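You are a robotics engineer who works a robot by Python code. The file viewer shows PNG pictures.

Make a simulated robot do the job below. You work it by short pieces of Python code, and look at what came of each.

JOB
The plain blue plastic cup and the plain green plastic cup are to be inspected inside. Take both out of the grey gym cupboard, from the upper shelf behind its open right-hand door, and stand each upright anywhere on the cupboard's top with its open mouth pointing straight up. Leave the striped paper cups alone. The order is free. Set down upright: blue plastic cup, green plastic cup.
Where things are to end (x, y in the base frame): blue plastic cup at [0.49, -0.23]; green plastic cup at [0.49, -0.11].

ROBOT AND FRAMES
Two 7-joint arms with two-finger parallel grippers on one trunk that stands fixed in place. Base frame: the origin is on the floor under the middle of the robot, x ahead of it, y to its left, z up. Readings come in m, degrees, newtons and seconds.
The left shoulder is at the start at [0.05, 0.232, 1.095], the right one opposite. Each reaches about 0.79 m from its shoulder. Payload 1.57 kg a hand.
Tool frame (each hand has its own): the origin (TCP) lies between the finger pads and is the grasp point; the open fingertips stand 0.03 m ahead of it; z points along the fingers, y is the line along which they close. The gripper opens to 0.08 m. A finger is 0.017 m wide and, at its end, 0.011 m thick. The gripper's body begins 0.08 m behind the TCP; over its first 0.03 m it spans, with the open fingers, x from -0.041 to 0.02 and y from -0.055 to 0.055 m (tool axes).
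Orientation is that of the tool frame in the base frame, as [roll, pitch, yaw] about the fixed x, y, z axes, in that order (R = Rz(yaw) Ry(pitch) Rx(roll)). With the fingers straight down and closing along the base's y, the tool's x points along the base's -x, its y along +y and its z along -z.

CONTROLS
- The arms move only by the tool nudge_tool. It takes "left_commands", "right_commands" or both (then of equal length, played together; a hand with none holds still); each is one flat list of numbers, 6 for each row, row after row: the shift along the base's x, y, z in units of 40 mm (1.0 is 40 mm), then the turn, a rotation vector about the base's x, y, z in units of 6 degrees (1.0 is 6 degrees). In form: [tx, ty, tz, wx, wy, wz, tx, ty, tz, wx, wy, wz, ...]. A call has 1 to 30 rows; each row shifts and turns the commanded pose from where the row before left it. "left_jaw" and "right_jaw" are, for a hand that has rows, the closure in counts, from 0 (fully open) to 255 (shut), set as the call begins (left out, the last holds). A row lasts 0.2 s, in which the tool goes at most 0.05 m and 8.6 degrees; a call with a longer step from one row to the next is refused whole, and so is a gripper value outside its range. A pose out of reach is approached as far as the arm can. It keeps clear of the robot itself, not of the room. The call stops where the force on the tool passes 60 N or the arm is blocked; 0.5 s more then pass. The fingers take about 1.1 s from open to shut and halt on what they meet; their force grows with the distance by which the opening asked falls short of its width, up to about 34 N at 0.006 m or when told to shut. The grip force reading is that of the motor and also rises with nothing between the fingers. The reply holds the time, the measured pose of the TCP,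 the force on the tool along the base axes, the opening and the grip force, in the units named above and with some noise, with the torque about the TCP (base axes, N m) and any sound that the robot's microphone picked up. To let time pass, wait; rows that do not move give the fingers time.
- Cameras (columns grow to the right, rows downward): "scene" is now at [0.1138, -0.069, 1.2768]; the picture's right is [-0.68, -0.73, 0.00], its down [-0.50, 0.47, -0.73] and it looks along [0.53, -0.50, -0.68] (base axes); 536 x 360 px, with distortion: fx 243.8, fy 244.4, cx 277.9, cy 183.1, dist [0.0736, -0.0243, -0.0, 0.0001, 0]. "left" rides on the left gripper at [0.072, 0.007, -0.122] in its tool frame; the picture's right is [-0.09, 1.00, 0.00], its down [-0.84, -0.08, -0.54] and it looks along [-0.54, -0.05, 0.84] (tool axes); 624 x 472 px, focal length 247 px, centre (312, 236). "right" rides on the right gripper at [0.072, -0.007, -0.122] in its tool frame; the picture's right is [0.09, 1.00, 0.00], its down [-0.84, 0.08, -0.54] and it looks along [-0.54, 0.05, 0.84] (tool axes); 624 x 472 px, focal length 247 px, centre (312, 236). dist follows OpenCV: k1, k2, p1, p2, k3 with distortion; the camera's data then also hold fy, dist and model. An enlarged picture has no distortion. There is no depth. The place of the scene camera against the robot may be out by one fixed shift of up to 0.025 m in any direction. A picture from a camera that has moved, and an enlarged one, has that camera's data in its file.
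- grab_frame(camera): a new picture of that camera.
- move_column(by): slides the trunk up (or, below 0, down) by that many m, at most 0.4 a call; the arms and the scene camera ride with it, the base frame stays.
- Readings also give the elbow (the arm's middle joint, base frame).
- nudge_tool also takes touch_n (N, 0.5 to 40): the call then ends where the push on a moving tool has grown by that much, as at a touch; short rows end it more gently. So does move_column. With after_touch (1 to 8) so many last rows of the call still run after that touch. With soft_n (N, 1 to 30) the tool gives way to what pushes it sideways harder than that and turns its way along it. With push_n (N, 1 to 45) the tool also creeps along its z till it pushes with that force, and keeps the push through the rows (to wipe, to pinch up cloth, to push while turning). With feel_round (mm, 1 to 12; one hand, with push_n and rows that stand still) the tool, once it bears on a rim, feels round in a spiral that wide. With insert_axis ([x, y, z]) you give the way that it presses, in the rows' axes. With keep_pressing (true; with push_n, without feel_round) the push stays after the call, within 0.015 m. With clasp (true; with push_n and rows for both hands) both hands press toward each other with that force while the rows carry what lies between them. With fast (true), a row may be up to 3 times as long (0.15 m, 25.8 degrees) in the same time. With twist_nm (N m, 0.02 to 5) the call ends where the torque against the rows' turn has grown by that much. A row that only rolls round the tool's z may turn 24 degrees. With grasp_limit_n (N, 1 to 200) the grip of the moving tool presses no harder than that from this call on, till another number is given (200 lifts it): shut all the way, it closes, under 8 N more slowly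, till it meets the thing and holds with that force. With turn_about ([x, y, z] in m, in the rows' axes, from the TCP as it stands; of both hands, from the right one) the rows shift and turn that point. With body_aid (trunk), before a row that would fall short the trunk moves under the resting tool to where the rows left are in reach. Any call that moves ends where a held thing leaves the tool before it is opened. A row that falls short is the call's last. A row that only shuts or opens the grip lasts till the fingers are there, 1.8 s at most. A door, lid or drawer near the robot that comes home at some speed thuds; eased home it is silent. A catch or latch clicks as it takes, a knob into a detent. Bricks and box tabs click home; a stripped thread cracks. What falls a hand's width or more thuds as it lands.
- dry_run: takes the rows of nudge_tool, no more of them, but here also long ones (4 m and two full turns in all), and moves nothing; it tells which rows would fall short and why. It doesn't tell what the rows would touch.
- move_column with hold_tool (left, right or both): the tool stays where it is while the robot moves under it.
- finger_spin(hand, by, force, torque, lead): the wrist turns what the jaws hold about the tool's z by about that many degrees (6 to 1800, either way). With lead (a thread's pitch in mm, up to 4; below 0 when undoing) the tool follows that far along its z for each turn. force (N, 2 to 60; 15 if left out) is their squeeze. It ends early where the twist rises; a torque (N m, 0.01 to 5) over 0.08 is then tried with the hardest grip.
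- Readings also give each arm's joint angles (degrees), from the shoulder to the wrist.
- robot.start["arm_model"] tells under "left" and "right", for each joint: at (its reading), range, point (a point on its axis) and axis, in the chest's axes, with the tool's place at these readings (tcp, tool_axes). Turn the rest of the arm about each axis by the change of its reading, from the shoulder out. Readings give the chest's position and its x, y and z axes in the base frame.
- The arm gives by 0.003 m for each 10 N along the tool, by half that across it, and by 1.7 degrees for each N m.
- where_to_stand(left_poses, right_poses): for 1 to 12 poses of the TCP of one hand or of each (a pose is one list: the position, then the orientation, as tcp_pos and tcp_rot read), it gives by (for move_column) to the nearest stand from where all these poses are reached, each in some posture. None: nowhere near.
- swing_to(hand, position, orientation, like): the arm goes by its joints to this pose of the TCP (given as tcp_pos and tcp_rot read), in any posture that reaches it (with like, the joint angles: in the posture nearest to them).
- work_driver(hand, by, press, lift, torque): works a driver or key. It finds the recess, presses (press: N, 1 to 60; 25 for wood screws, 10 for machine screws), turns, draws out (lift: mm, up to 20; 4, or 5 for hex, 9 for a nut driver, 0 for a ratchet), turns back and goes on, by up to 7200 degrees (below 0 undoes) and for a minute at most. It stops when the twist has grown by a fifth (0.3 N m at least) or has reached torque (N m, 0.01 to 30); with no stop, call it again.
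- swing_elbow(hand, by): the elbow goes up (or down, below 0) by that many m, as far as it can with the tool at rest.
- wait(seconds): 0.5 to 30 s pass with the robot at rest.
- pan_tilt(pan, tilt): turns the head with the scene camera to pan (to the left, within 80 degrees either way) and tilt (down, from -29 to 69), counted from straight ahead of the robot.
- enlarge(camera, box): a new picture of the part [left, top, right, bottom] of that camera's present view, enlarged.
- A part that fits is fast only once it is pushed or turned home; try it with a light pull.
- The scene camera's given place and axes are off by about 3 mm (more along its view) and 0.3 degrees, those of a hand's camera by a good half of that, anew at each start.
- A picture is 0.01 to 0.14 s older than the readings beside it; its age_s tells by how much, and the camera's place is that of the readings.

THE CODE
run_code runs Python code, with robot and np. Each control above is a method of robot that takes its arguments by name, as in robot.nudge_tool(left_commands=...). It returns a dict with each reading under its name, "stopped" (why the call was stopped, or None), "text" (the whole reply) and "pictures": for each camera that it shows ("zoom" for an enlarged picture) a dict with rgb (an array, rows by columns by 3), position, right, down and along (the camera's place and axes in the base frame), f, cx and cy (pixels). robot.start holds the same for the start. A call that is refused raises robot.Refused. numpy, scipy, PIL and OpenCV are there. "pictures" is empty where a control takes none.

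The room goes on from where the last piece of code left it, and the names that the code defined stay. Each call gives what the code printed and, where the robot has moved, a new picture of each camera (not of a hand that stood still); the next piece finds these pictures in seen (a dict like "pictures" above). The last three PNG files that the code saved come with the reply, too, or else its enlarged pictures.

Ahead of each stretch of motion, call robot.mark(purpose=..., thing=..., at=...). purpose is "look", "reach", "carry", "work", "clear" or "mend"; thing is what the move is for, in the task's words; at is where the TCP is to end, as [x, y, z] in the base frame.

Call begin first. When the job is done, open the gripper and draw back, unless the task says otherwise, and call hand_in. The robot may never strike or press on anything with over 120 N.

Request:
begin()

```text
The code runs in /workdir/runs/start0.
clock: 0.0
left_tcp_pos: [0.4772, 0.0009, 1.0582]
left_tcp_rot: [-180.0, 0.0, -179.9]
left_force: [-0.5, 0.2, 0.7]
left_ft_torque: [-0.05, 0.03, -0.03]
left_width: 0.0798
left_grip_force: 0.1
left_joint angles: [99.0, 1.0, -66.4, 62.0, 86.9, -115.2, 62.3]
left_elbow: [0.3384, 0.2201, 1.1467]
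right_tcp_pos: [0.2813, -0.2986, 1.1228]
right_tcp_rot: [-179.9, 0.0, -179.9]
right_force: [-0.5, 0.3, 0.8]
right_ft_torque: [0.01, 0.0, -0.01]
right_width: 0.08
right_grip_force: 0.1
right_joint angles: [2.7, 124.9, 31.4, 116.6, -43.1, 99.3, -140.1]
right_elbow: [0.0564, -0.4684, 1.2717]
trunk travel left (down, up): [-0.263, 0.179]
chest position: [-0.0002, 0.0008, 1.0945]
chest axes: [[1.0, 0.0004, 0.0], [-0.0004, 1.0, 0.0], [0.0, 0.0, 1.0]]
head pan, tilt: [-43.1, 43.1]
at 0 s; pictures: scene, right, left
```

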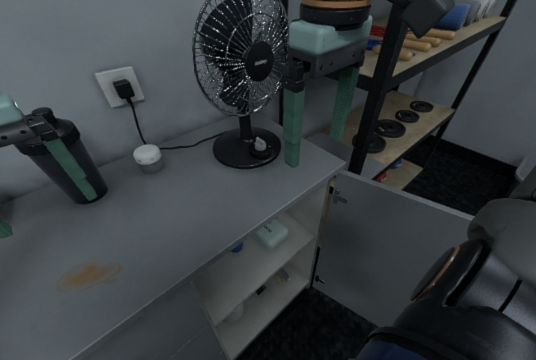

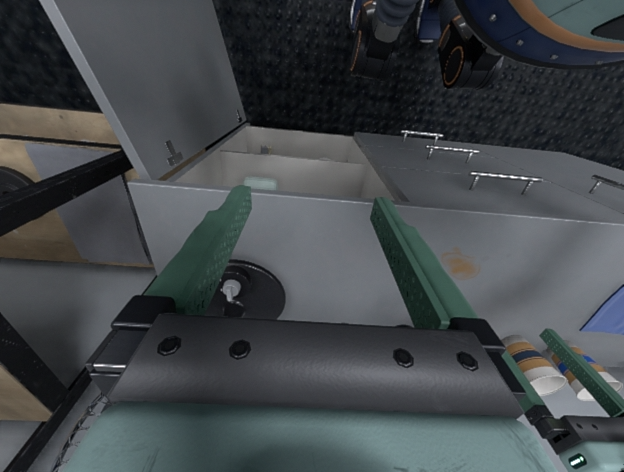

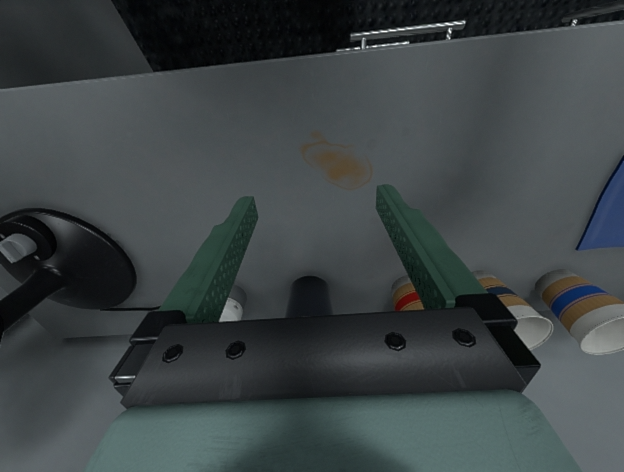

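```python
s=robot.start
for k,v in s.items():
    if k not in('pictures','text'): print(k,v)
for c,p in s['pictures'].items():
    print(c,{k:v for k,v in p.items() if k!='rgb'})
z=robot.enlarge(camera='scene',box=[170,180,350,360])
print({k:v for k,v in z['pictures']['zoom'].items() if k!='rgb'})
z2=robot.enlarge(camera='right',box=[150,90,430,240])
```

```text
stopped None
clock 0.0
left_tcp_pos [0.4772, 0.0009, 1.0582]
left_tcp_rot [-180.0, 0.0, -179.9]
left_force [-0.5, 0.2, 0.7]
left_ft_torque [-0.05, 0.03, -0.03]
left_width 0.0798
left_grip_force 0.1
left_joint angles [99.0, 1.0, -66.4, 62.0, 86.9, -115.2, 62.3]
left_elbow [0.3384, 0.2201, 1.1467]
right_tcp_pos [0.2813, -0.2986, 1.1228]
right_tcp_rot [-179.9, 0.0, -179.9]
right_force [-0.5, 0.3, 0.8]
right_ft_torque [0.01, 0.0, -0.01]
right_width 0.08
right_grip_force 0.1
right_joint angles [2.7, 124.9, 31.4, 116.6, -43.1, 99.3, -140.1]
right_elbow [0.0564, -0.4684, 1.2717]
trunk travel left (down, up) [-0.263, 0.179]
chest position [-0.0002, 0.0008, 1.0945]
chest axes [[1.0, 0.0004, 0.0], [-0.0004, 1.0, 0.0], [0.0, 0.0, 1.0]]
head pan, tilt [-43.1, 43.1]
arm_model {'left': {'at': [98.96, 1.0, -66.35, 62.03, 86.89, -115.17, 62.33], 'range': [[-66.0, 170.0], [-23.0, 147.0], [-147.0, 147.0], [2.0, 144.0], [-164.0, 164.0], [-115.0, 115.0], [-172.0, 172.0]], 'point': [[0.05, 0.1677, 0.0], [0.05, 0.2321, 0.0], [0.1373, 0.2336, 0.0138], [0.3399, 0.2189, 0.0538], [0.3963, 0.1548, 0.0916], [0.4781, -0.0004, 0.174], [0.478, -0.0004, 0.119]], 'axis': [[0.0, -1.0, 0.0], [-0.1558, 0.0, 0.9878], [-0.9876, -0.0175, -0.1557], [0.1496, -0.401, -0.9038], [-0.4219, 0.8007, -0.4252], [-0.8848, -0.466, 0.0003], [0.0003, 0.0001, 1.0]], 'slides': [False, False, False, False, False, False, False], 'tcp': [0.478, -0.0004, -0.036], 'tool_axes':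 [[-1.0, -0.0019, 0.0003], [-0.0019, 1.0, -0.0001], [-0.0003, -0.0001, -1.0]]}, 'right': {'at': [2.69, 124.89, 31.4, 116.55, -43.14, 99.33, -140.1], 'range': [[-66.0, 170.0], [-23.0, 147.0], [-147.0, 147.0], [2.0, 144.0], [-164.0, 164.0], [-115.0, 115.0], [-172.0, 172.0]], 'point': [[0.05, -0.1677, 0.0], [0.05, -0.2321, 0.0], [0.0476, -0.3046, 0.0505], [0.0588, -0.4677, 0.1776], [0.1347, -0.422, 0.2068], [0.2814, -0.2992, 0.2382], [0.2814, -0.2992, 0.1832]], 'axis': [[0.0, -1.0, 0.0], [-0.9989, 0.0, -0.0469], [-0.0268, -0.8203, 0.5713], [-0.5532, 0.4882, 0.675], [0.7568, 0.6332, 0.1622], [-0.6418, 0.7669, 0.0003], [-0.0001, 0.0003, -1.0]], 'slides': [False, False, False, False, False, False, False], 'tcp': [0.2814, -0.2992, 0.0282], 'tool_axes': [[-1.0, -0.0005, 0.0001], [-0.0005, 1.0, 0.0003], [-0.0001, 0.0003, -1.0]]}}
scene {'position': array([ 0.1138, -0.069 ,  1.2768]), 'right': array([-0.6833, -0.7301,  0.    ]), 'down': array([-0.4989,  0.4669, -0.7302]), 'along': array([ 0.5331, -0.4989, -0.6833]), 'f': 243.8, 'cx': 277.9, 'cy': 183.1, 'fy': 244.4, 'dist': array([ 0.0736, -0.0243, -0.    ,  0.0001,  0.    ]), 'model': 'radial', 'age_s': 0.088}
right {'position': array([ 0.2094, -0.306 ,  1.2455]), 'right': array([-9.240e-02,  9.958e-01,  3.000e-04]), 'down': array([0.8373, 0.0775, 0.5412]), 'along': array([ 0.5389,  0.0502, -0.8409]), 'f': 247.3, 'cx': 312.0, 'cy': 236.0, 'age_s': 0.085}
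left {'position': array([0.4069, 0.0056, 1.1809]), 'right': array([ 0.0893,  0.996 , -0.0017]), 'down': array([ 0.8374, -0.0742,  0.5415]), 'along': array([ 0.5392, -0.0498, -0.8407]), 'f': 247.3, 'cx': 312.0, 'cy': 236.0, 'age_s': 0.095}
{'position': array([ 0.1138, -0.069 ,  1.2768]), 'right': array([-0.6833, -0.7301,  0.    ]), 'down': array([-0.4989,  0.4669, -0.7302]), 'along': array([ 0.5331, -0.4989, -0.6833]), 'f': 499.8, 'cx': 303.6, 'cy': 6.2, 'age_s': 0.088}
at 0 s; pictures: 002_zoom.png, 003_zoom.png
```

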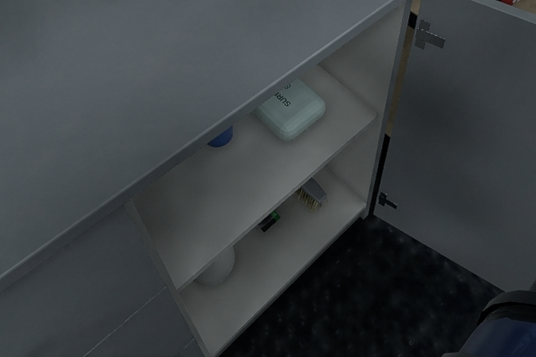

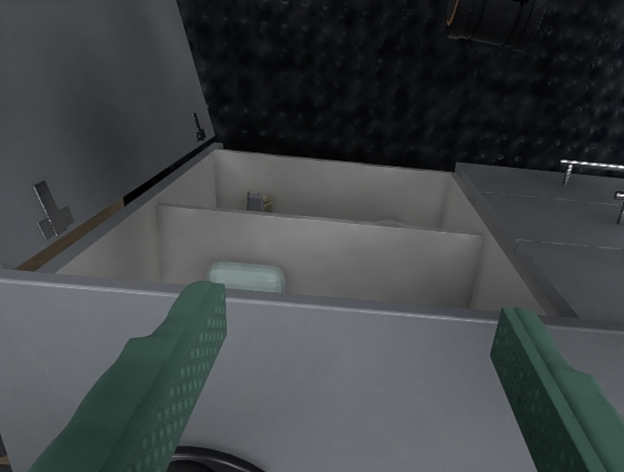

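```python
import cv2
from PIL import Image
from scipy.spatial.transform import Rotation as Rot
def ray(p,u,v):
    if 'dist' in p and p.get('dist') is not None:
        K=np.array([[p['f'],0,p['cx']],[0,p.get('fy',p['f']),p['cy']],[0,0,1]])
        x,y=cv2.undistortPoints(np.array([[[u,v]]],float),K,np.array(p['dist']))[0,0]
    else:
        x=(u-p['cx'])/p['f']; y=(v-p['cy'])/p['f']
    d=np.array(p['along'])+x*np.array(p['right'])+y*np.array(p['down'])
    return np.array(p['position']),d/np.linalg.norm(d)
def onplane(p,u,v,ax,val):
    o,d=ray(p,u,v); return o+d*(val-o[ax])/d[ax]
def tri(*obs):
    A=np.zeros((3,3));b=np.zeros(3);R=[]
    for p,u,v in obs:
        o,d=ray(p,u,v);M=np.eye(3)-np.outer(d,d);A+=M;b+=M@o;R.append((o,M))
    X=np.linalg.solve(A,b)
    return X.round(4),[round(float(np.linalg.norm(M@(X-o))),4) for o,M in R]
def proj(p,X):
    X=np.atleast_2d(X)-np.array(p['position'])
    z=X@p['along'];x=X@p['right']/z;y=X@p['down']/z
    if p.get('dist') is not None:
        k1,k2,p1,p2,k3=p['dist'];r2=x*x+y*y;g=1+k1*r2+k2*r2**2
        x,y=x*g+2*p1*x*y+p2*(r2+2*x*x),y*g+p1*(r2+2*y*y)+2*p2*x*y
    return np.c_[p['cx']+p['f']*x,p['cy']+p.get('fy',p['f'])*y]
def save(p,name,scale=2,gamma=0.7):
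    im=(255*(p['rgb']/255.)**gamma).astype(np.uint8)
    im=cv2.resize(im,None,fx=scale,fy=scale,interpolation=cv2.INTER_CUBIC)
    Image.fromarray(im).save(name)
S0=s['pictures']['scene'];R0=s['pictures']['right'];L0=s['pictures']['left']
Zs=z['pictures']['zoom'];Zr=z2['pictures']['zoom']
save(S0,'a.png',2.5);save(Zs,'b.png',2);save(R0,'c.png',2)
```

```text
at 0 s; pictures: a.png, b.png, c.png
```

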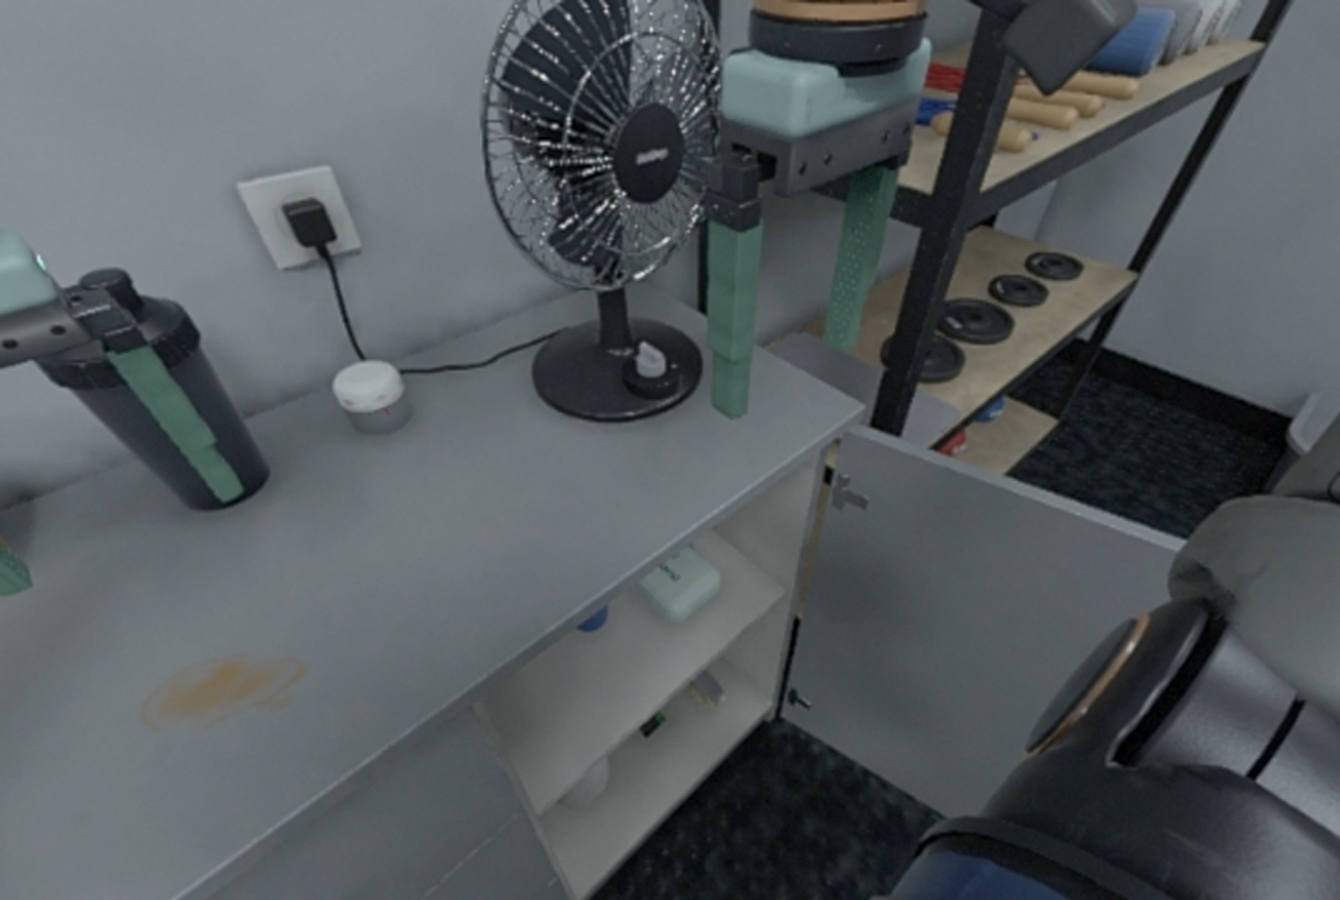

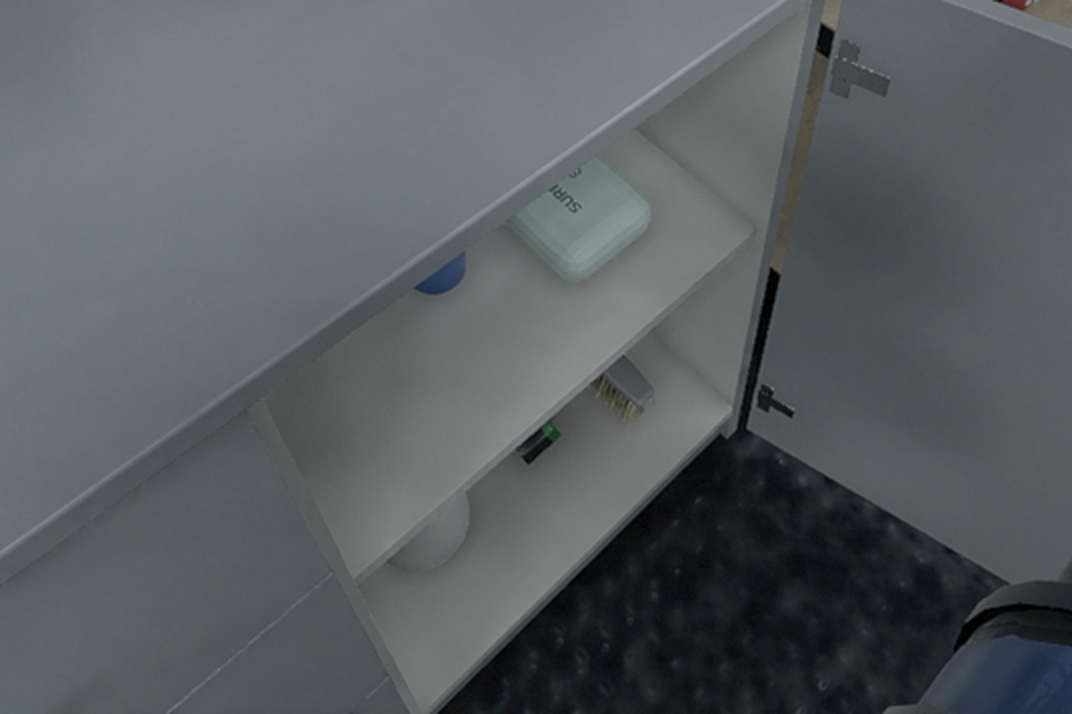

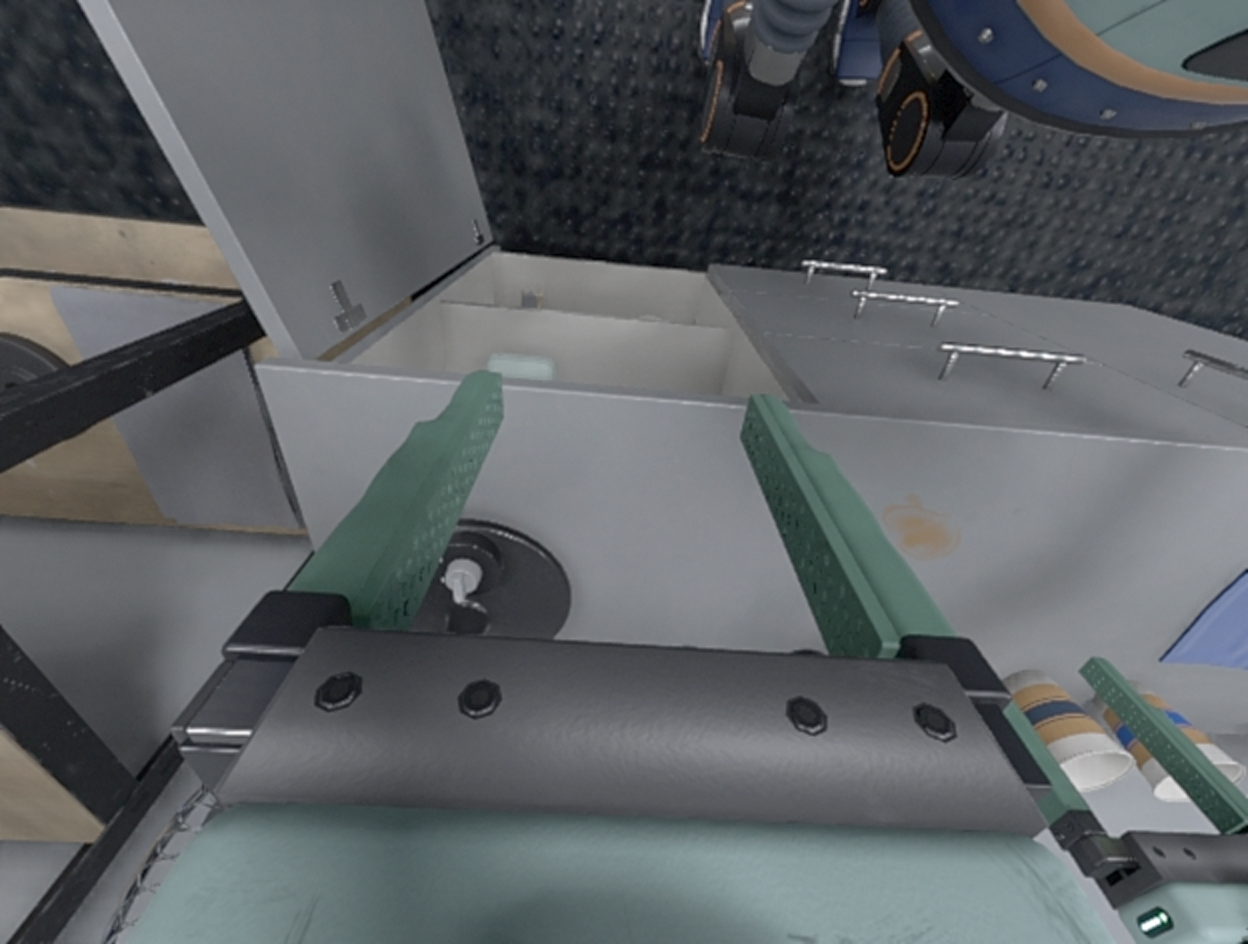

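```python
print('stain R-L',tri((R0,923/2,533/2),(L0,339,163)))
print('stain S-L',tri((S0,220/2.5,688/2.5),(L0,339,163)))
print('stain S-R',tri((S0,220/2.5,688/2.5),(R0,923/2,533/2)))
print('top corner',tri((S0,864/2.5,407/2.5),(R0,257/2,365/2)))
print('shelf right front',tri((Zs,755/2,229/2),(Zr,158,205)))
print('shelf left front',tri((Zs,356/2,577/2),(Zr,482,236)))
print('bottom right front',tri((Zs,732/2,409/2),(Zr,217,151)))
print('hinge top',tri((Zs,888/2,86/2),(Zr,40,182)))
print('hinge low',tri((Zs,795/2,413/2),(Zr,196,113)))
for zt in (0.8,0.82,0.84):
    print(zt,[onplane(L0,u,v,2,zt).round(3) for u,v in[(0,90),(300,58),(624,22)]],[onplane(R0,u/2,v/2,2,zt).round(3) for u,v in[(257,365),(700,404),(1248,452)]])
print(proj(S0,[[0.2813,-0.2986+0.0455,1.0928],[0.2813,-0.2986-0.0455,1.0928],[0.4772,0.0009-0.0455,1.0282],[0.4772,0.0009+0.0455,1.0282]])*2.5)
```

```text
stain R-L (array([0.5074, 0.0318, 0.8508]), [0.001, 0.001])
stain S-L (array([0.5091, 0.0318, 0.8429]), [0.0012, 0.0012])
stain S-R (array([0.5054, 0.0296, 0.8508]), [0.0024, 0.0024])
top corner (array([ 0.4074, -0.6326,  0.8017]), [0.0005, 0.0005])
shelf right front (array([ 0.4375, -0.5774,  0.4316]), [0.0018, 0.0018])
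shelf left front (array([ 0.4329, -0.1083,  0.4482]), [0.0008, 0.0008])
bottom right front (array([ 0.4213, -0.5706,  0.0727]), [0.0018, 0.0018])
hinge top (array([ 0.3533, -0.6   ,  0.693 ]), [0.0017, 0.0017])
hinge low (array([ 0.3473, -0.5858,  0.155 ]), [0.002, 0.002])
0.8 [array([ 0.385, -0.41 ,  0.8  ]), array([ 0.386, -0.008,  0.8  ]), array([0.386, 0.375, 0.8  ])] [array([ 0.408, -0.634,  0.8  ]), array([ 0.409, -0.212,  0.8  ]), array([0.41 , 0.367, 0.8  ])]
0.82 [array([ 0.386, -0.388,  0.82 ]), array([ 0.387, -0.008,  0.82 ]), array([0.387, 0.355, 0.82 ])] [array([ 0.399, -0.619,  0.82 ]), array([ 0.4  , -0.216,  0.82 ]), array([0.401, 0.337, 0.82 ])]
0.84 [array([ 0.387, -0.366,  0.84 ]), array([ 0.388, -0.007,  0.84 ]), array([0.388, 0.336, 0.84 ])] [array([ 0.39 , -0.605,  0.84 ]), array([ 0.391, -0.221,  0.84 ]), array([0.392, 0.307, 0.84 ])]
[[734.44362859 387.64339608]
 [845.40394017 322.01700675]
 [217.47786297 478.64190756]
 [ -2.83683627 571.53755872]]
at 0 s; pictures: none, as the robot has not moved
```

```python
Za=robot.enlarge(camera='scene',box=[270,110,370,180])['pictures']['zoom']
Zb=robot.enlarge(camera='scene',box=[0,170,150,300])['pictures']['zoom']
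save(Za,'a.png',2);save(Zb,'b.png',2);save(L0,'c.png',2)
```

```text
at 0 s; pictures: a.png, b.png, c.png
```

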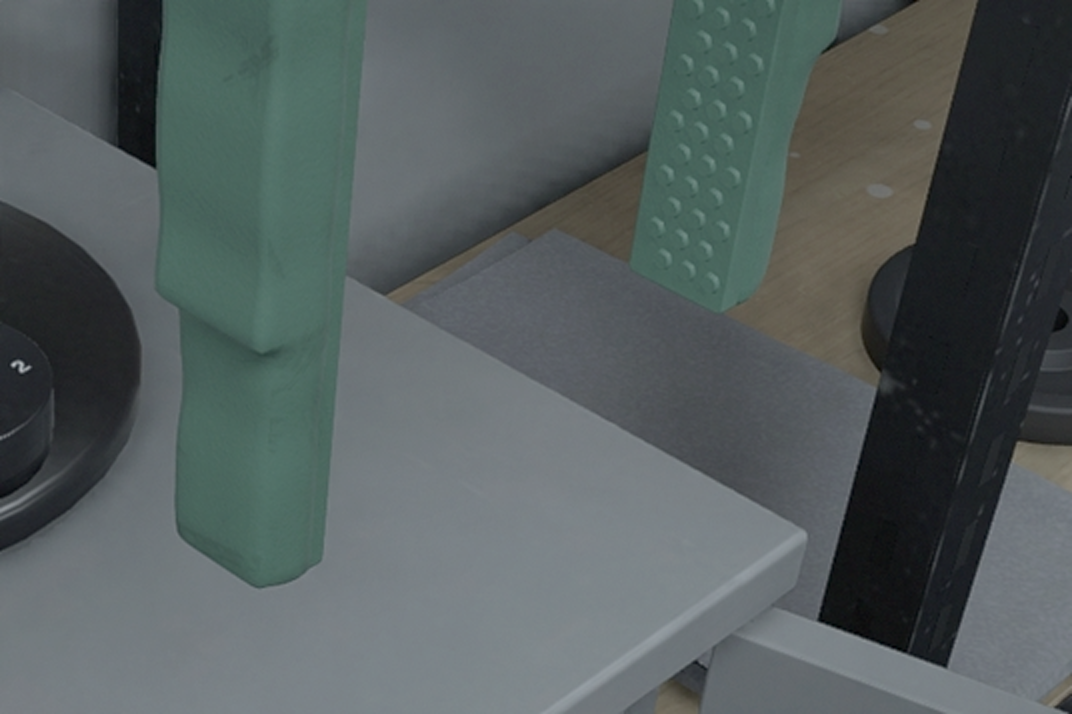

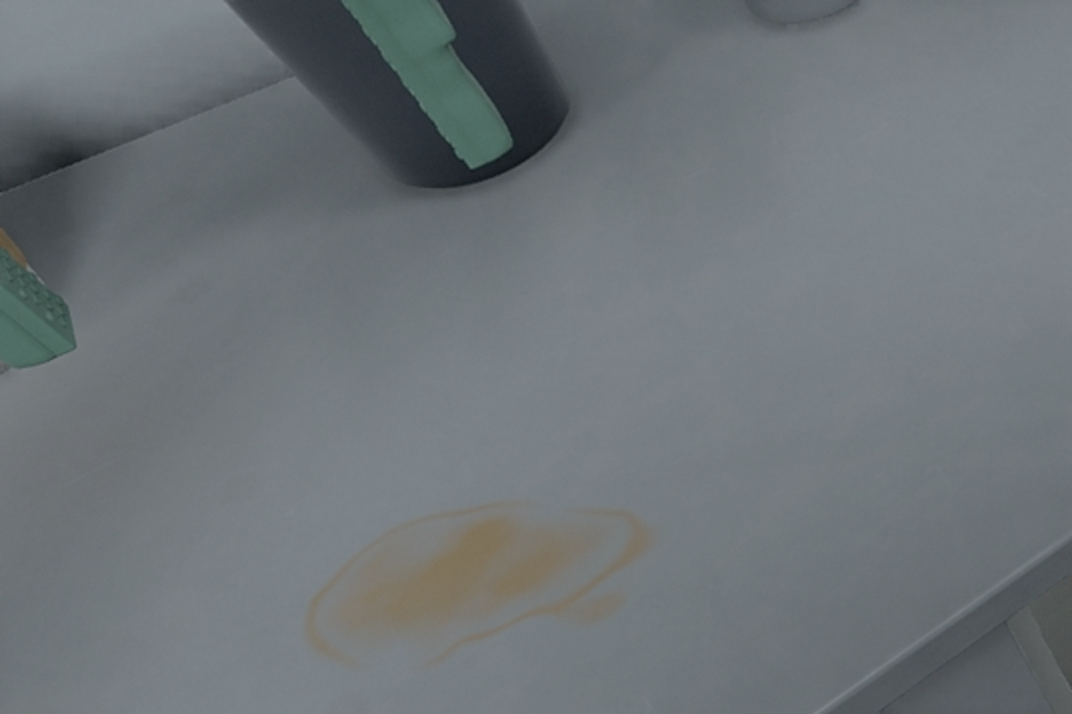

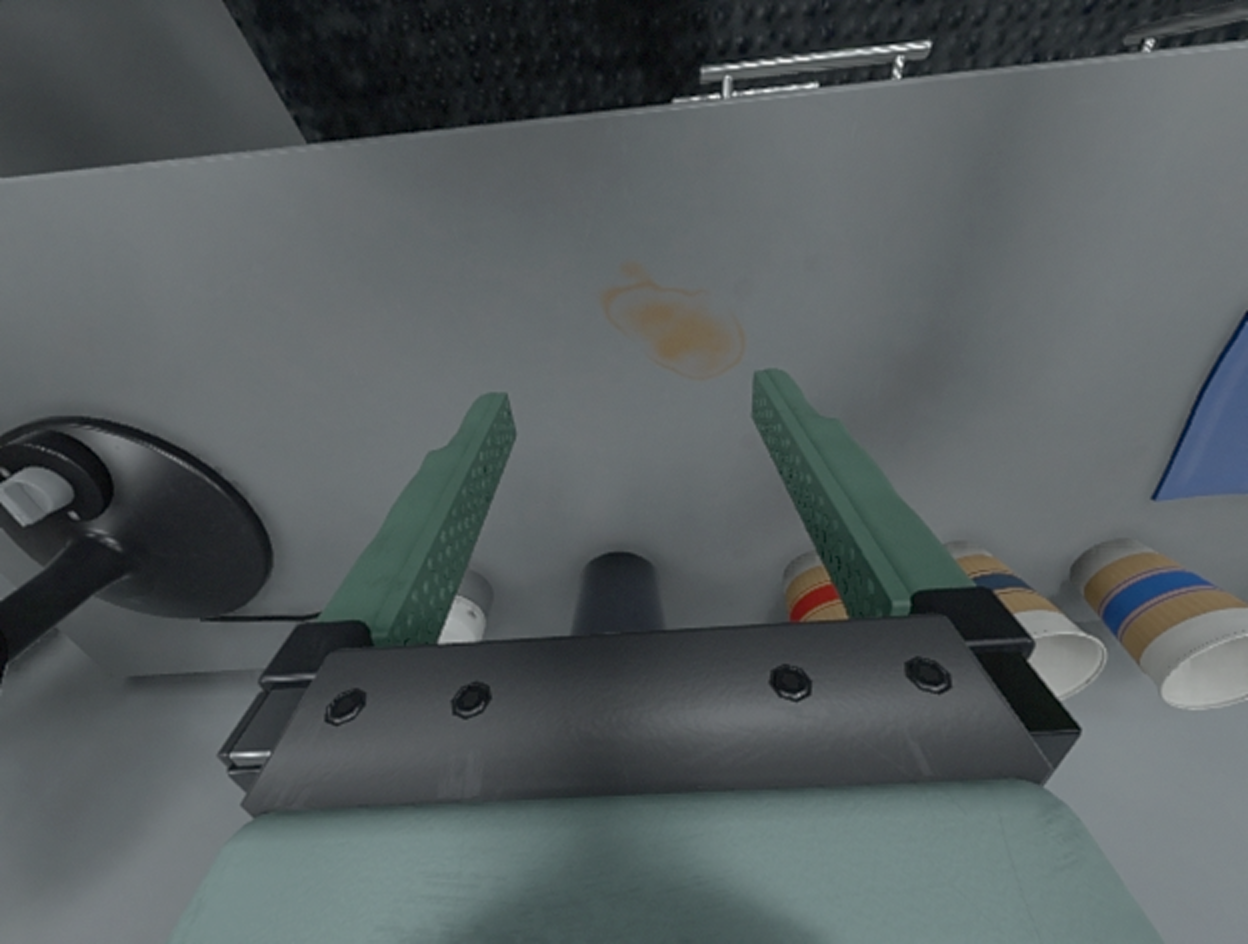

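```python
from scipy.optimize import least_squares
dot,_=tri((R0,914/2,499/2),(L0,631/2,271/2));print(dot,_)
print(proj(L0,[[0.4772-0.0085,0.0009-0.04,1.0282],[0.4772+0.0085,0.0009-0.04,1.0282],[0.4772-0.0085,0.0009+0.04,1.0282],[0.4772+0.0085,0.0009+0.04,1.0282]])*2)
cor=onplane(R0,257/2,365/2,2,0.849)
pts=[(Za,631/2,270/2,[0.2813+0.0085,-0.3386,1.0928]),(Za,721/2,311/2,[0.2813-0.0085,-0.3386,1.0928]),(Za,322/2,562/2,[0.2813-0.0085,-0.2586,1.0928]),
(Zb,471/2,169/2,[0.4772-0.0085,0.0009-0.04,1.0282]),(Zb,77/2,347/2,[0.4772-0.0085,0.0009+0.04,1.0282]),(Zb,603/2,604/2,dot),(Za,805/2,530/2,cor)]
def res(sh):
    r=[]
    for p,u,v,X in pts:
        o,d=ray(p,u,v);o=o+sh;w=np.array(X)-o
        r+=list(w-d*(w@d))
    return r
sol=least_squares(res,np.zeros(3));SH=sol.x;print(SH.round(4),np.round(sol.fun,4).reshape(-1,3))
def fix(p):
    q=dict(p);q['position']=np.array(p['position'])+SH;return q
S0f,Zsf=fix(S0),fix(Zs)
print('top corner',tri((fix(Za),805/2,530/2),(R0,257/2,365/2)))
print('shelf right front',tri((Zsf,755/2,229/2),(Zr,158,205)))
print('shelf left front',tri((Zsf,356/2,577/2),(Zr,482,236)))
print('bottom right front',tri((Zsf,732/2,409/2),(Zr,217,151)))
print('hinge top',tri((Zsf,888/2,86/2),(Zr,40,182)))
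for zs in(0.45,0.47,0.49):
    print(zs,'blue',onplane(Zsf,440/2,280/2,2,zs).round(3),'box',[onplane(Zsf,u/2,v/2,2,zs+.01).round(3) for u,v in[(575,283),(652,222),(510,228)]])
print('door',[onplane(S0f,u/2.5,v/2.5,2,0.825).round(3) for u,v in[(845,436),(1175,550)]],[onplane(R0,u/2,v/2,2,0.825).round(3) for u,v in[(303,358),(100,0)]])
```

```text
[0.4684 0.0043 0.8507] [0.0009, 0.0009]
[[507.10265256 388.66630092]
 [517.63116982 433.75787616]
 [750.59476385 368.23390709]
 [748.17281429 415.4953434 ]]
[-0.0032  0.0005  0.014 ] [[ 0.0019  0.0004  0.0012]
 [ 0.0009  0.0002  0.0005]
 [ 0.0003 -0.0014  0.0015]
 [-0.0011  0.0008 -0.0014]
 [-0.0011 -0.0005 -0.0017]
 [-0.001   0.0009 -0.0007]
 [ 0.     -0.0004  0.0005]]
top corner (array([ 0.3868, -0.5996,  0.8468]), [0.0, 0.0])
shelf right front (array([ 0.4291, -0.5681,  0.4601]), [0.0013, 0.0013])
shelf left front (array([ 0.4331, -0.1086,  0.4509]), [0.0017, 0.0017])
bottom right front (array([ 0.4161, -0.5652,  0.0975]), [0.0009, 0.0009])
hinge top (array([ 0.3444, -0.5842,  0.7233]), [0.0005, 0.0005])
0.45 blue [ 0.602 -0.309  0.45 ] box [array([ 0.507, -0.398,  0.46 ]), array([ 0.506, -0.499,  0.46 ]), array([ 0.597, -0.392,  0.46 ])]
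0.47 blue [ 0.591 -0.304  0.47 ] box [array([ 0.497, -0.39 ,  0.48 ]), array([ 0.496, -0.489,  0.48 ]), array([ 0.585, -0.384,  0.48 ])]
0.49 blue [ 0.579 -0.298  0.49 ] box [array([ 0.488, -0.382,  0.5  ]), array([ 0.487, -0.479,  0.5  ]), array([ 0.573, -0.376,  0.5  ])]
door [array([ 0.382, -0.561,  0.825]), array([ 0.075, -0.65 ,  0.825])] [array([ 0.386, -0.573,  0.825]), array([ 0.159, -0.64 ,  0.825])]
at 0 s; pictures: none, as the robot has not moved
```

```python
AM=s['arm_model']
def fk(hand,q,chest):
    m=AM[hand];T=np.eye(4);pts=[]
    for i in range(7):
        a=np.array(m['axis'][i]);a/=np.linalg.norm(a);p=np.array(m['point'][i])
        pts.append(T[:3,:3]@p+T[:3,3])
        R=Rot.from_rotvec(a*np.radians(q[i]-m['at'][i])).as_matrix()
        M=np.eye(4);M[:3,:3]=R;M[:3,3]=p-R@p;T=T@M
    P=T[:3,:3]@np.array(m['tcp'])+T[:3,3]
    R=T[:3,:3]@np.array(m['tool_axes']).T
    return P+chest,R,np.array(pts)+chest
def toolR(yaw,down,roll=0):
    # fingers along heading yaw, pitched down; roll 0 = camera on top
    B=np.array([[0,0,1.],[0,-1,0],[1,0,0]])
    return Rot.from_euler('z',yaw,degrees=True)*Rot.from_euler('y',down,degrees=True)*Rot.from_matrix(B)*Rot.from_euler('z',roll,degrees=True)
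def rpy(R): return [float(x) for x in R.as_euler('xyz',degrees=True)]
def getR(r,h='right'): return Rot.from_euler('xyz',r[h+'_tcp_rot'],degrees=True)
def getP(r,h='right'): return np.array(r[h+'_tcp_pos'])
import warnings;warnings.filterwarnings('ignore')
for dn in(1,15,30):
  for ro in(0,180):
    print(dn,ro,robot.where_to_stand(right_poses=[[0.6,-0.31,0.52]+rpy(toolR(0,dn,ro))])['text'])
d=np.array([0.27,0.25,1.09])-getP(s,'left')
print(robot.dry_run(left_commands=(list(d/10/0.04)+[0,0,0])*10)['text'])
```

```text
1 0 by: -0.2
1 180 by: -0.2
15 0 by: -0.2
15 180 by: -0.2
30 0 by: -0.2
30 180 by: -0.2
every row is in reach
at 0 s; pictures: scene
```

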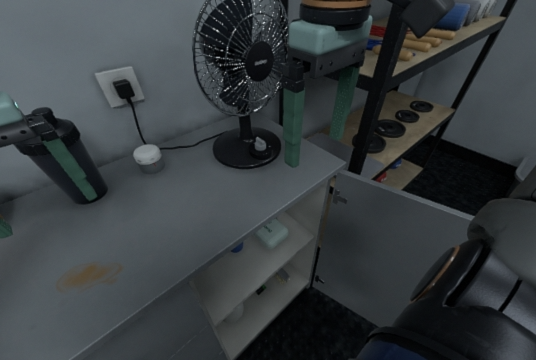

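```python
def ease(n):
    t=np.linspace(0,1,n+1);return 0.5*t+0.5*(3*t*t-2*t**3)
tgt=np.array([0.28,0.25,1.09]);d=tgt-getP(s,'left')
rows=[]
for e in np.diff(ease(10)): rows+=list(d*e/0.04)+[0,0,0]
robot.mark(purpose='clear',thing="cupboard's top",at=tgt.tolist())
r=robot.nudge_tool(left_commands=[float(x) for x in rows]);print(r['text'])
if r['stopped'] is None and getP(r,'left')[0]<0.3 and r['left_elbow'][0]<0.3:
    robot.mark(purpose='reach',thing='blue plastic cup',at=[0.281,-0.299,0.873])
    r=robot.move_column(by=-0.25);print(r['text'])
```

```text
clock: 2.5
left_tcp_pos: [0.28, 0.2465, 1.09]
left_tcp_rot: [-179.9, 0.1, -179.9]
left_force: [-0.8, 0.4, 0.6]
left_ft_torque: [0.02, 0.02, -0.01]
left_width: 0.0798
left_grip_force: 0.0
left_joint angles: [122.4, 62.5, -79.0, 123.6, 126.8, -112.6, 70.3]
left_elbow: [0.1787, 0.4842, 1.1805]
right_tcp_pos: [0.2814, -0.2987, 1.1227]
right_tcp_rot: [-179.9, 0.0, -179.8]
right_force: [0.7, -0.3, 0.1]
right_ft_torque: [0.02, 0.0, 0.01]
right_width: 0.08
right_grip_force: 0.1
right_joint angles: [2.7, 124.9, 31.4, 116.5, -43.1, 99.3, -140.1]
right_elbow: [0.0568, -0.4689, 1.2752]
left joints allow a turn about the tool's z of: [240.0, -110.0]
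trunk travel left (down, up): [-0.263, 0.179]
chest position: [-0.0001, 0.0007, 1.0943]
chest axes: [[1.0, 0.0001, -0.0001], [0.0, 1.0, 0.0002], [0.0001, -0.0002, 1.0]]
head pan, tilt: [-43.1, 43.1]
clock: 6.2
left_tcp_pos: [0.2809, 0.2467, 0.8417]
left_tcp_rot: [-180.0, 0.0, -179.9]
left_force: [0.3, 0.5, -0.5]
left_ft_torque: [0.04, 0.01, 0.01]
left_width: 0.0798
left_grip_force: 0.2
left_joint angles: [123.3, 62.6, -80.1, 123.5, 126.9, -112.4, 70.0]
left_elbow: [0.1738, 0.4865, 0.932]
right_tcp_pos: [0.2813, -0.2992, 0.8738]
right_tcp_rot: [-179.9, 0.0, -179.8]
right_force: [0.2, 0.3, 0.7]
right_ft_torque: [-0.01, -0.02, 0.0]
right_width: 0.08
right_grip_force: 0.2
right_joint angles: [2.7, 125.0, 31.4, 116.5, -43.1, 99.3, -140.1]
right_elbow: [0.0581, -0.4675, 1.021]
trunk travel left (down, up): [-0.013, 0.429]
chest position: [-0.0003, 0.0013, 0.8449]
chest axes: [[1.0, 0.0, 0.0], [0.0, 1.0, 0.0], [0.0, 0.0, 1.0]]
head pan, tilt: [-43.1, 43.1]
at 6 s; pictures: scene, right, left
```

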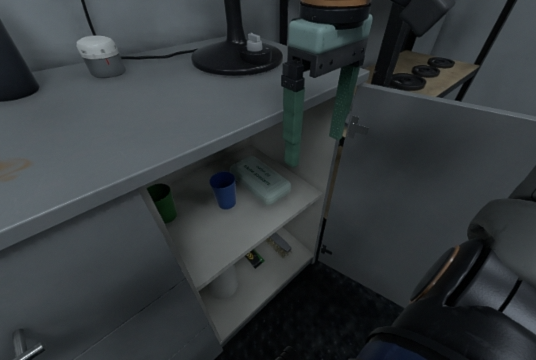

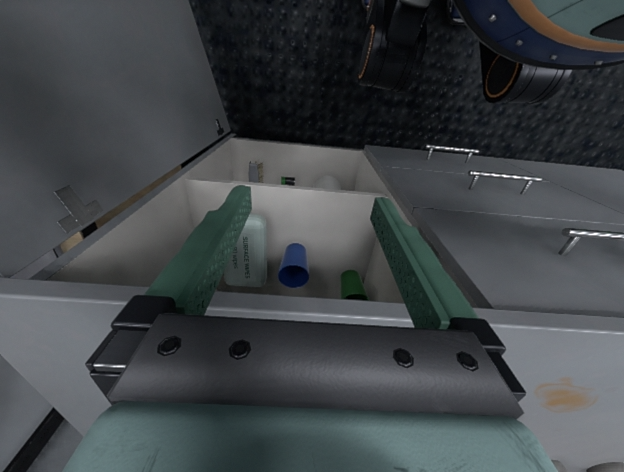

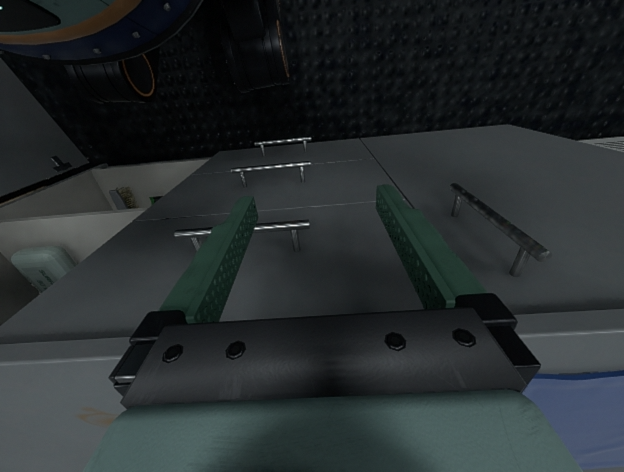

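```python
S1=fix(seen['scene']);R1=seen['right'];L1=seen['left']
Zs1=fix(robot.enlarge(camera='scene',box=[135,155,255,235])['pictures']['zoom'])
Zr1=robot.enlarge(camera='right',box=[265,228,385,318])['pictures']['zoom']
Zr2=robot.enlarge(camera='right',box=[150,120,450,330])['pictures']['zoom']
save(Zs1,'a.png',2,0.55);save(Zr1,'b.png',2,0.6);save(Zr2,'c.png',2,0.6)
```

```text
at 6 s; pictures: a.png, b.png, c.png
```

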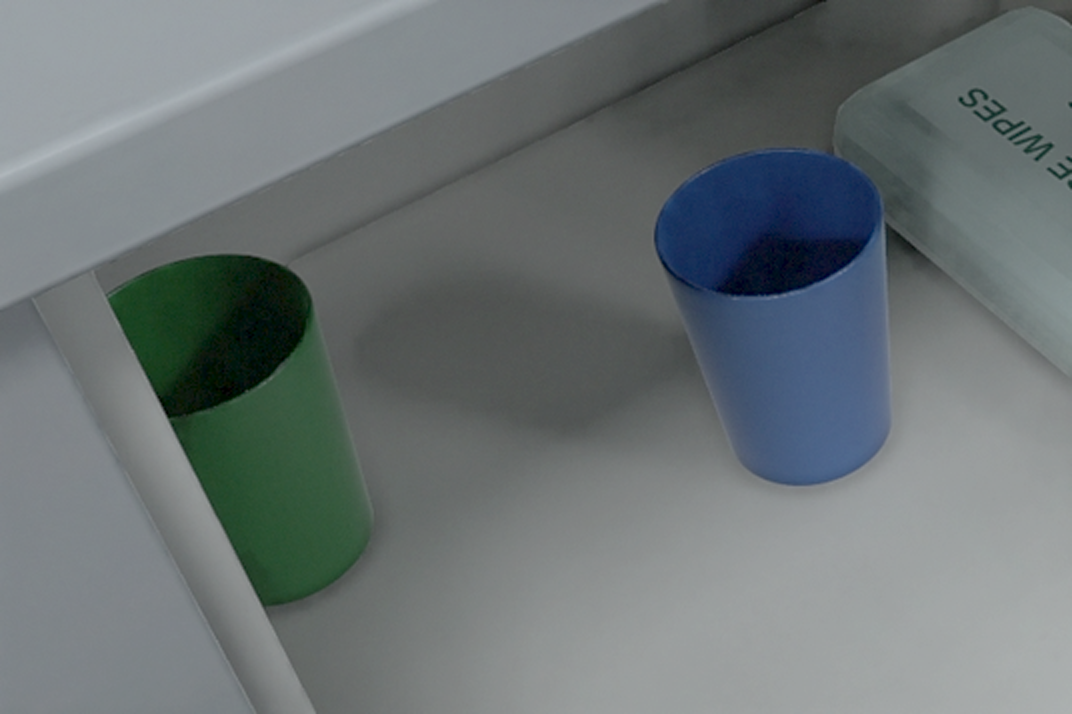

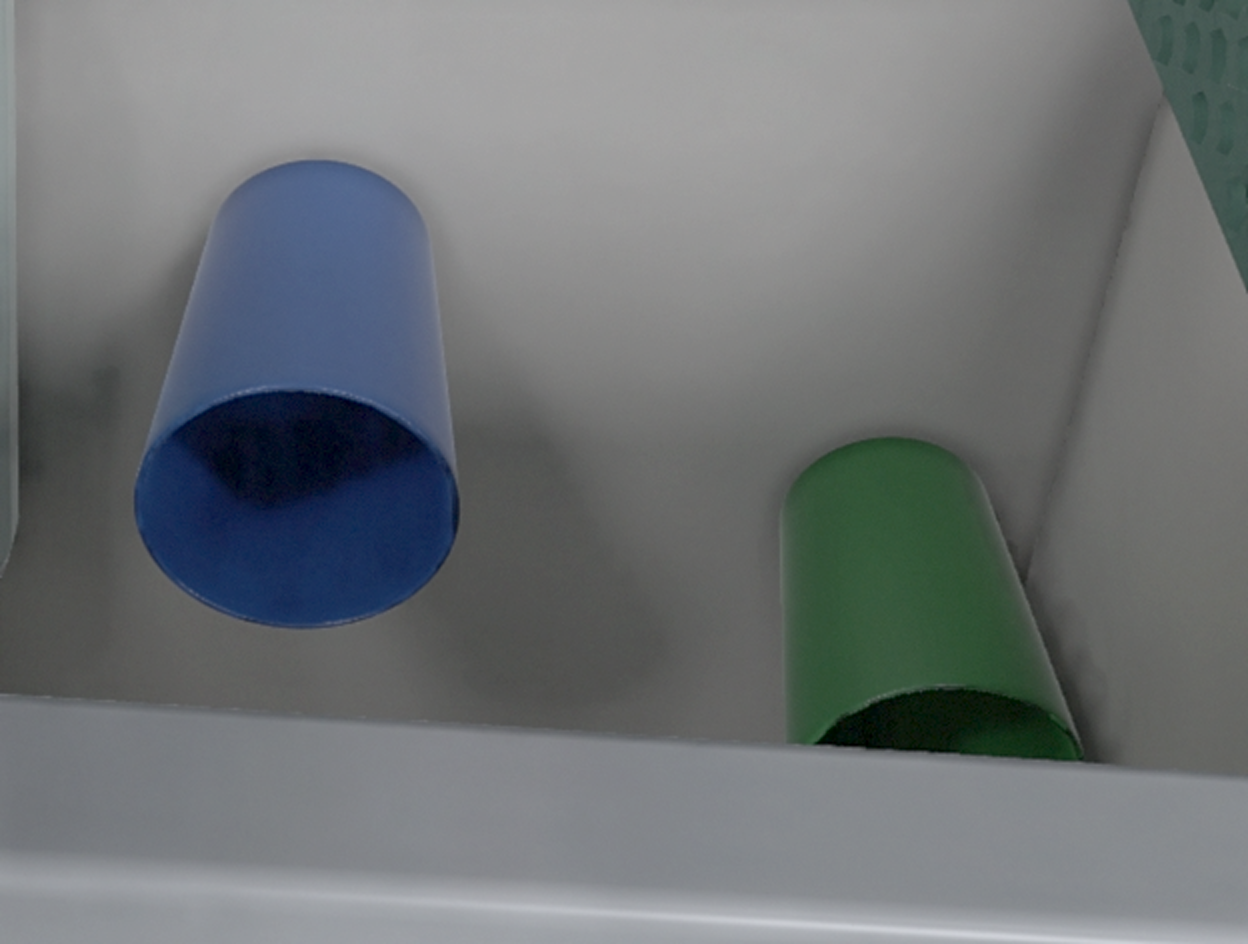

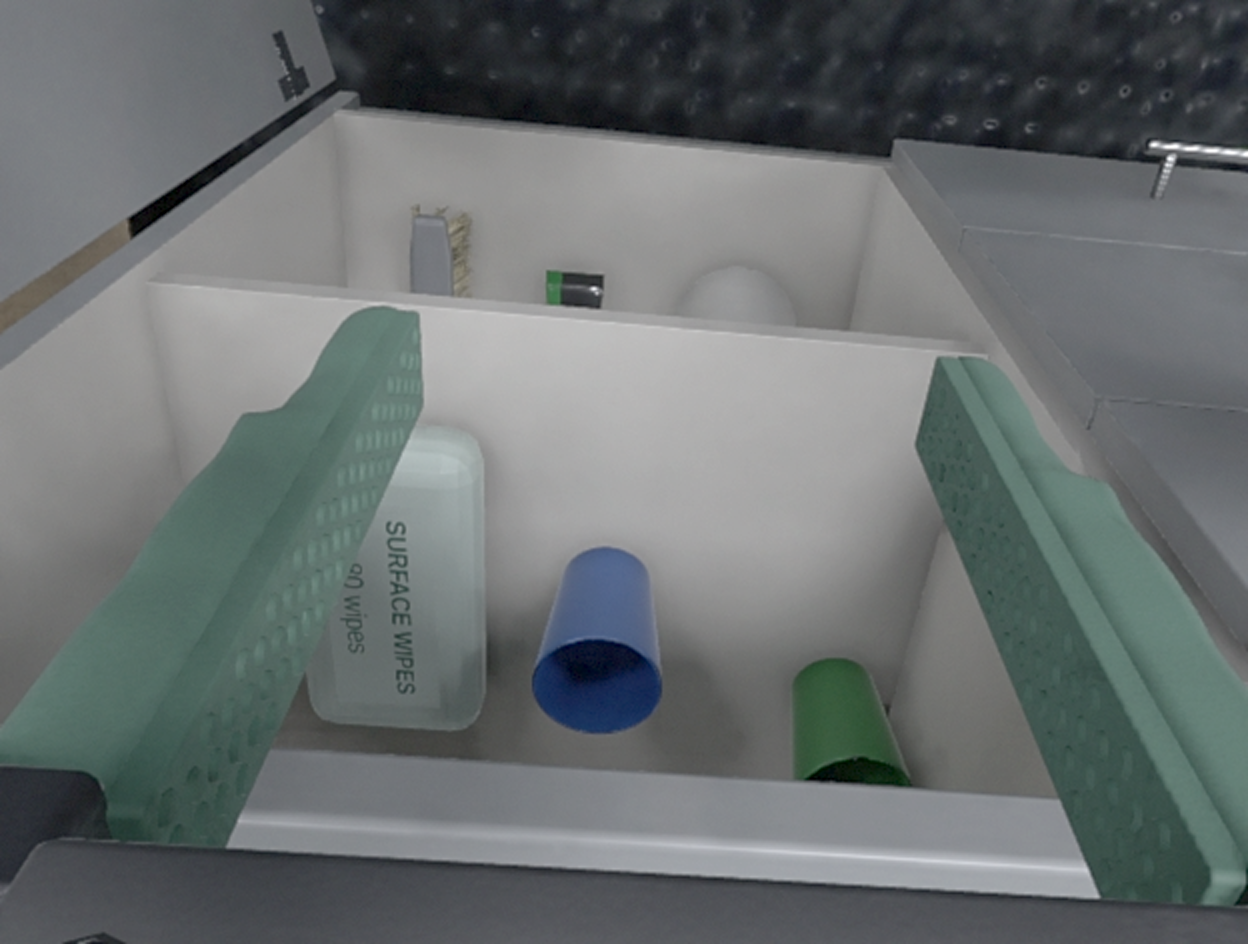

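```python
def fitcirc(obs,x0,zfix=None):
    def f(x):
        zz=x[2] if zfix is None else zfix
        return [np.linalg.norm(onplane(p,u/sc,v/sc,2,zz)[:2]-x[:2])-x[3] for p,sc,L in obs for u,v in L]+([] if zfix is None else [x[2]-zfix])
    o=least_squares(f,x0);return o.x.round(4),round(float(np.abs(o.fun).max()),4)
print('blue rim',fitcirc([(Zs1,2,[(655,238),(700,172),(785,149),(855,168),(883,212),(840,271),(750,298),(680,280)]),(Zr1,2,[(135,500),(180,422),(295,387),(410,422),(461,505),(410,595),(300,629),(185,593)])],[.6,-.3,.55,.035]))
print('blue foot',fitcirc([(Zs1,2,[(742,463),(770,481),(805,486),(850,474),(885,442)]),(Zr1,2,[(222,203),(260,172),(315,159),(375,173),(420,210)]),(Zsf,2,[(416,289),(436,294),(455,287),(465,272)])],[.6,-.3,.46,.025]))
print('green rim',fitcirc([(Zs1,2,[(110,292),(160,265),(225,254),(285,266),(313,305),(285,365),(230,402),(172,417)]),(Zr1,2,[(815,740),(860,706),(945,686),(1030,704),(1080,752)])],[.65,-.16,.55,.035]))
print('green foot',fitcirc([(Zs1,2,[(268,605),(310,596),(350,570),(372,530)]),(Zr1,2,[(785,498),(820,458),(890,436),(945,450),(978,478)])],[.65,-.16,.46,.025]))
print('shelf right front',tri((Zsf,755/2,229/2),(Zr,158,205),(Zr2,150/2,281/2),(S1,322,193)))
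for zs in(0.455,0.465):
    print(zs,'wall',[onplane(Zr1,u/2,v/2,2,zs).round(3) for u,v in[(1163,100),(1028,580)]],'front',[onplane(Zr2,u/2,v/2,2,zs).round(3) for u,v in[(150,281),(985,355)]],'back',[onplane(Zs1,u/2,v/2,2,zs).round(3) for u,v in[(300,257),(820,5)]])
    print(' wipes',[onplane(Zr2,u/2,v/2,2,zs+0.025).round(3) for u,v in[(484,460),(486,690),(440,428)]])
print('divider front',[onplane(Zs1,u/2,v/2,0,0.41).round(3) for u,v in[(93,272),(315,712),(35,298)]])
print('top underside',[onplane(Zr1,u/2,v/2,0,0.387).round(3) for u,v in[(0,695),(1248,773),(0,870)]])
```

```text
blue rim (array([ 0.606 , -0.3115,  0.56  ,  0.0364]), 0.0019)
blue foot (array([ 0.6085, -0.3125,  0.4584,  0.0284]), 0.0019)
green rim (array([ 0.6841, -0.1513,  0.5607,  0.037 ]), 0.0021)
green foot (array([-74.6373, -17.718 ,   1.0037,  76.8364]), 0.0004)
shelf right front (array([ 0.4292, -0.5695,  0.4571]), [0.0023, 0.0005, 0.002, 0.0003])
0.455 wall [array([ 0.544, -0.104,  0.455]), array([ 0.708, -0.105,  0.455])] front [array([ 0.428, -0.571,  0.455]), array([ 0.43 , -0.107,  0.455])] back [array([ 0.823, -0.219,  0.455]), array([ 0.82 , -0.461,  0.455])]
 wipes [array([ 0.509, -0.387,  0.48 ]), array([ 0.687, -0.387,  0.48 ]), array([ 0.491, -0.411,  0.48 ])]
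0.465 wall [array([ 0.537, -0.108,  0.465]), array([ 0.699, -0.108,  0.465])] front [array([ 0.424, -0.566,  0.465]), array([ 0.426, -0.111,  0.465])] back [array([ 0.811, -0.216,  0.465]), array([ 0.808, -0.454,  0.465])]
 wipes [array([ 0.503, -0.385,  0.49 ]), array([ 0.677, -0.386,  0.49 ]), array([ 0.485, -0.409,  0.49 ])]
divider front [array([ 0.41 , -0.103,  0.81 ]), array([ 0.41 , -0.103,  0.695]), array([ 0.41 , -0.095,  0.81 ])]
top underside [array([ 0.387, -0.334,  0.826]), array([ 0.387, -0.216,  0.826]), array([ 0.387, -0.331,  0.846])]
at 6 s; pictures: none, as the robot has not moved
```

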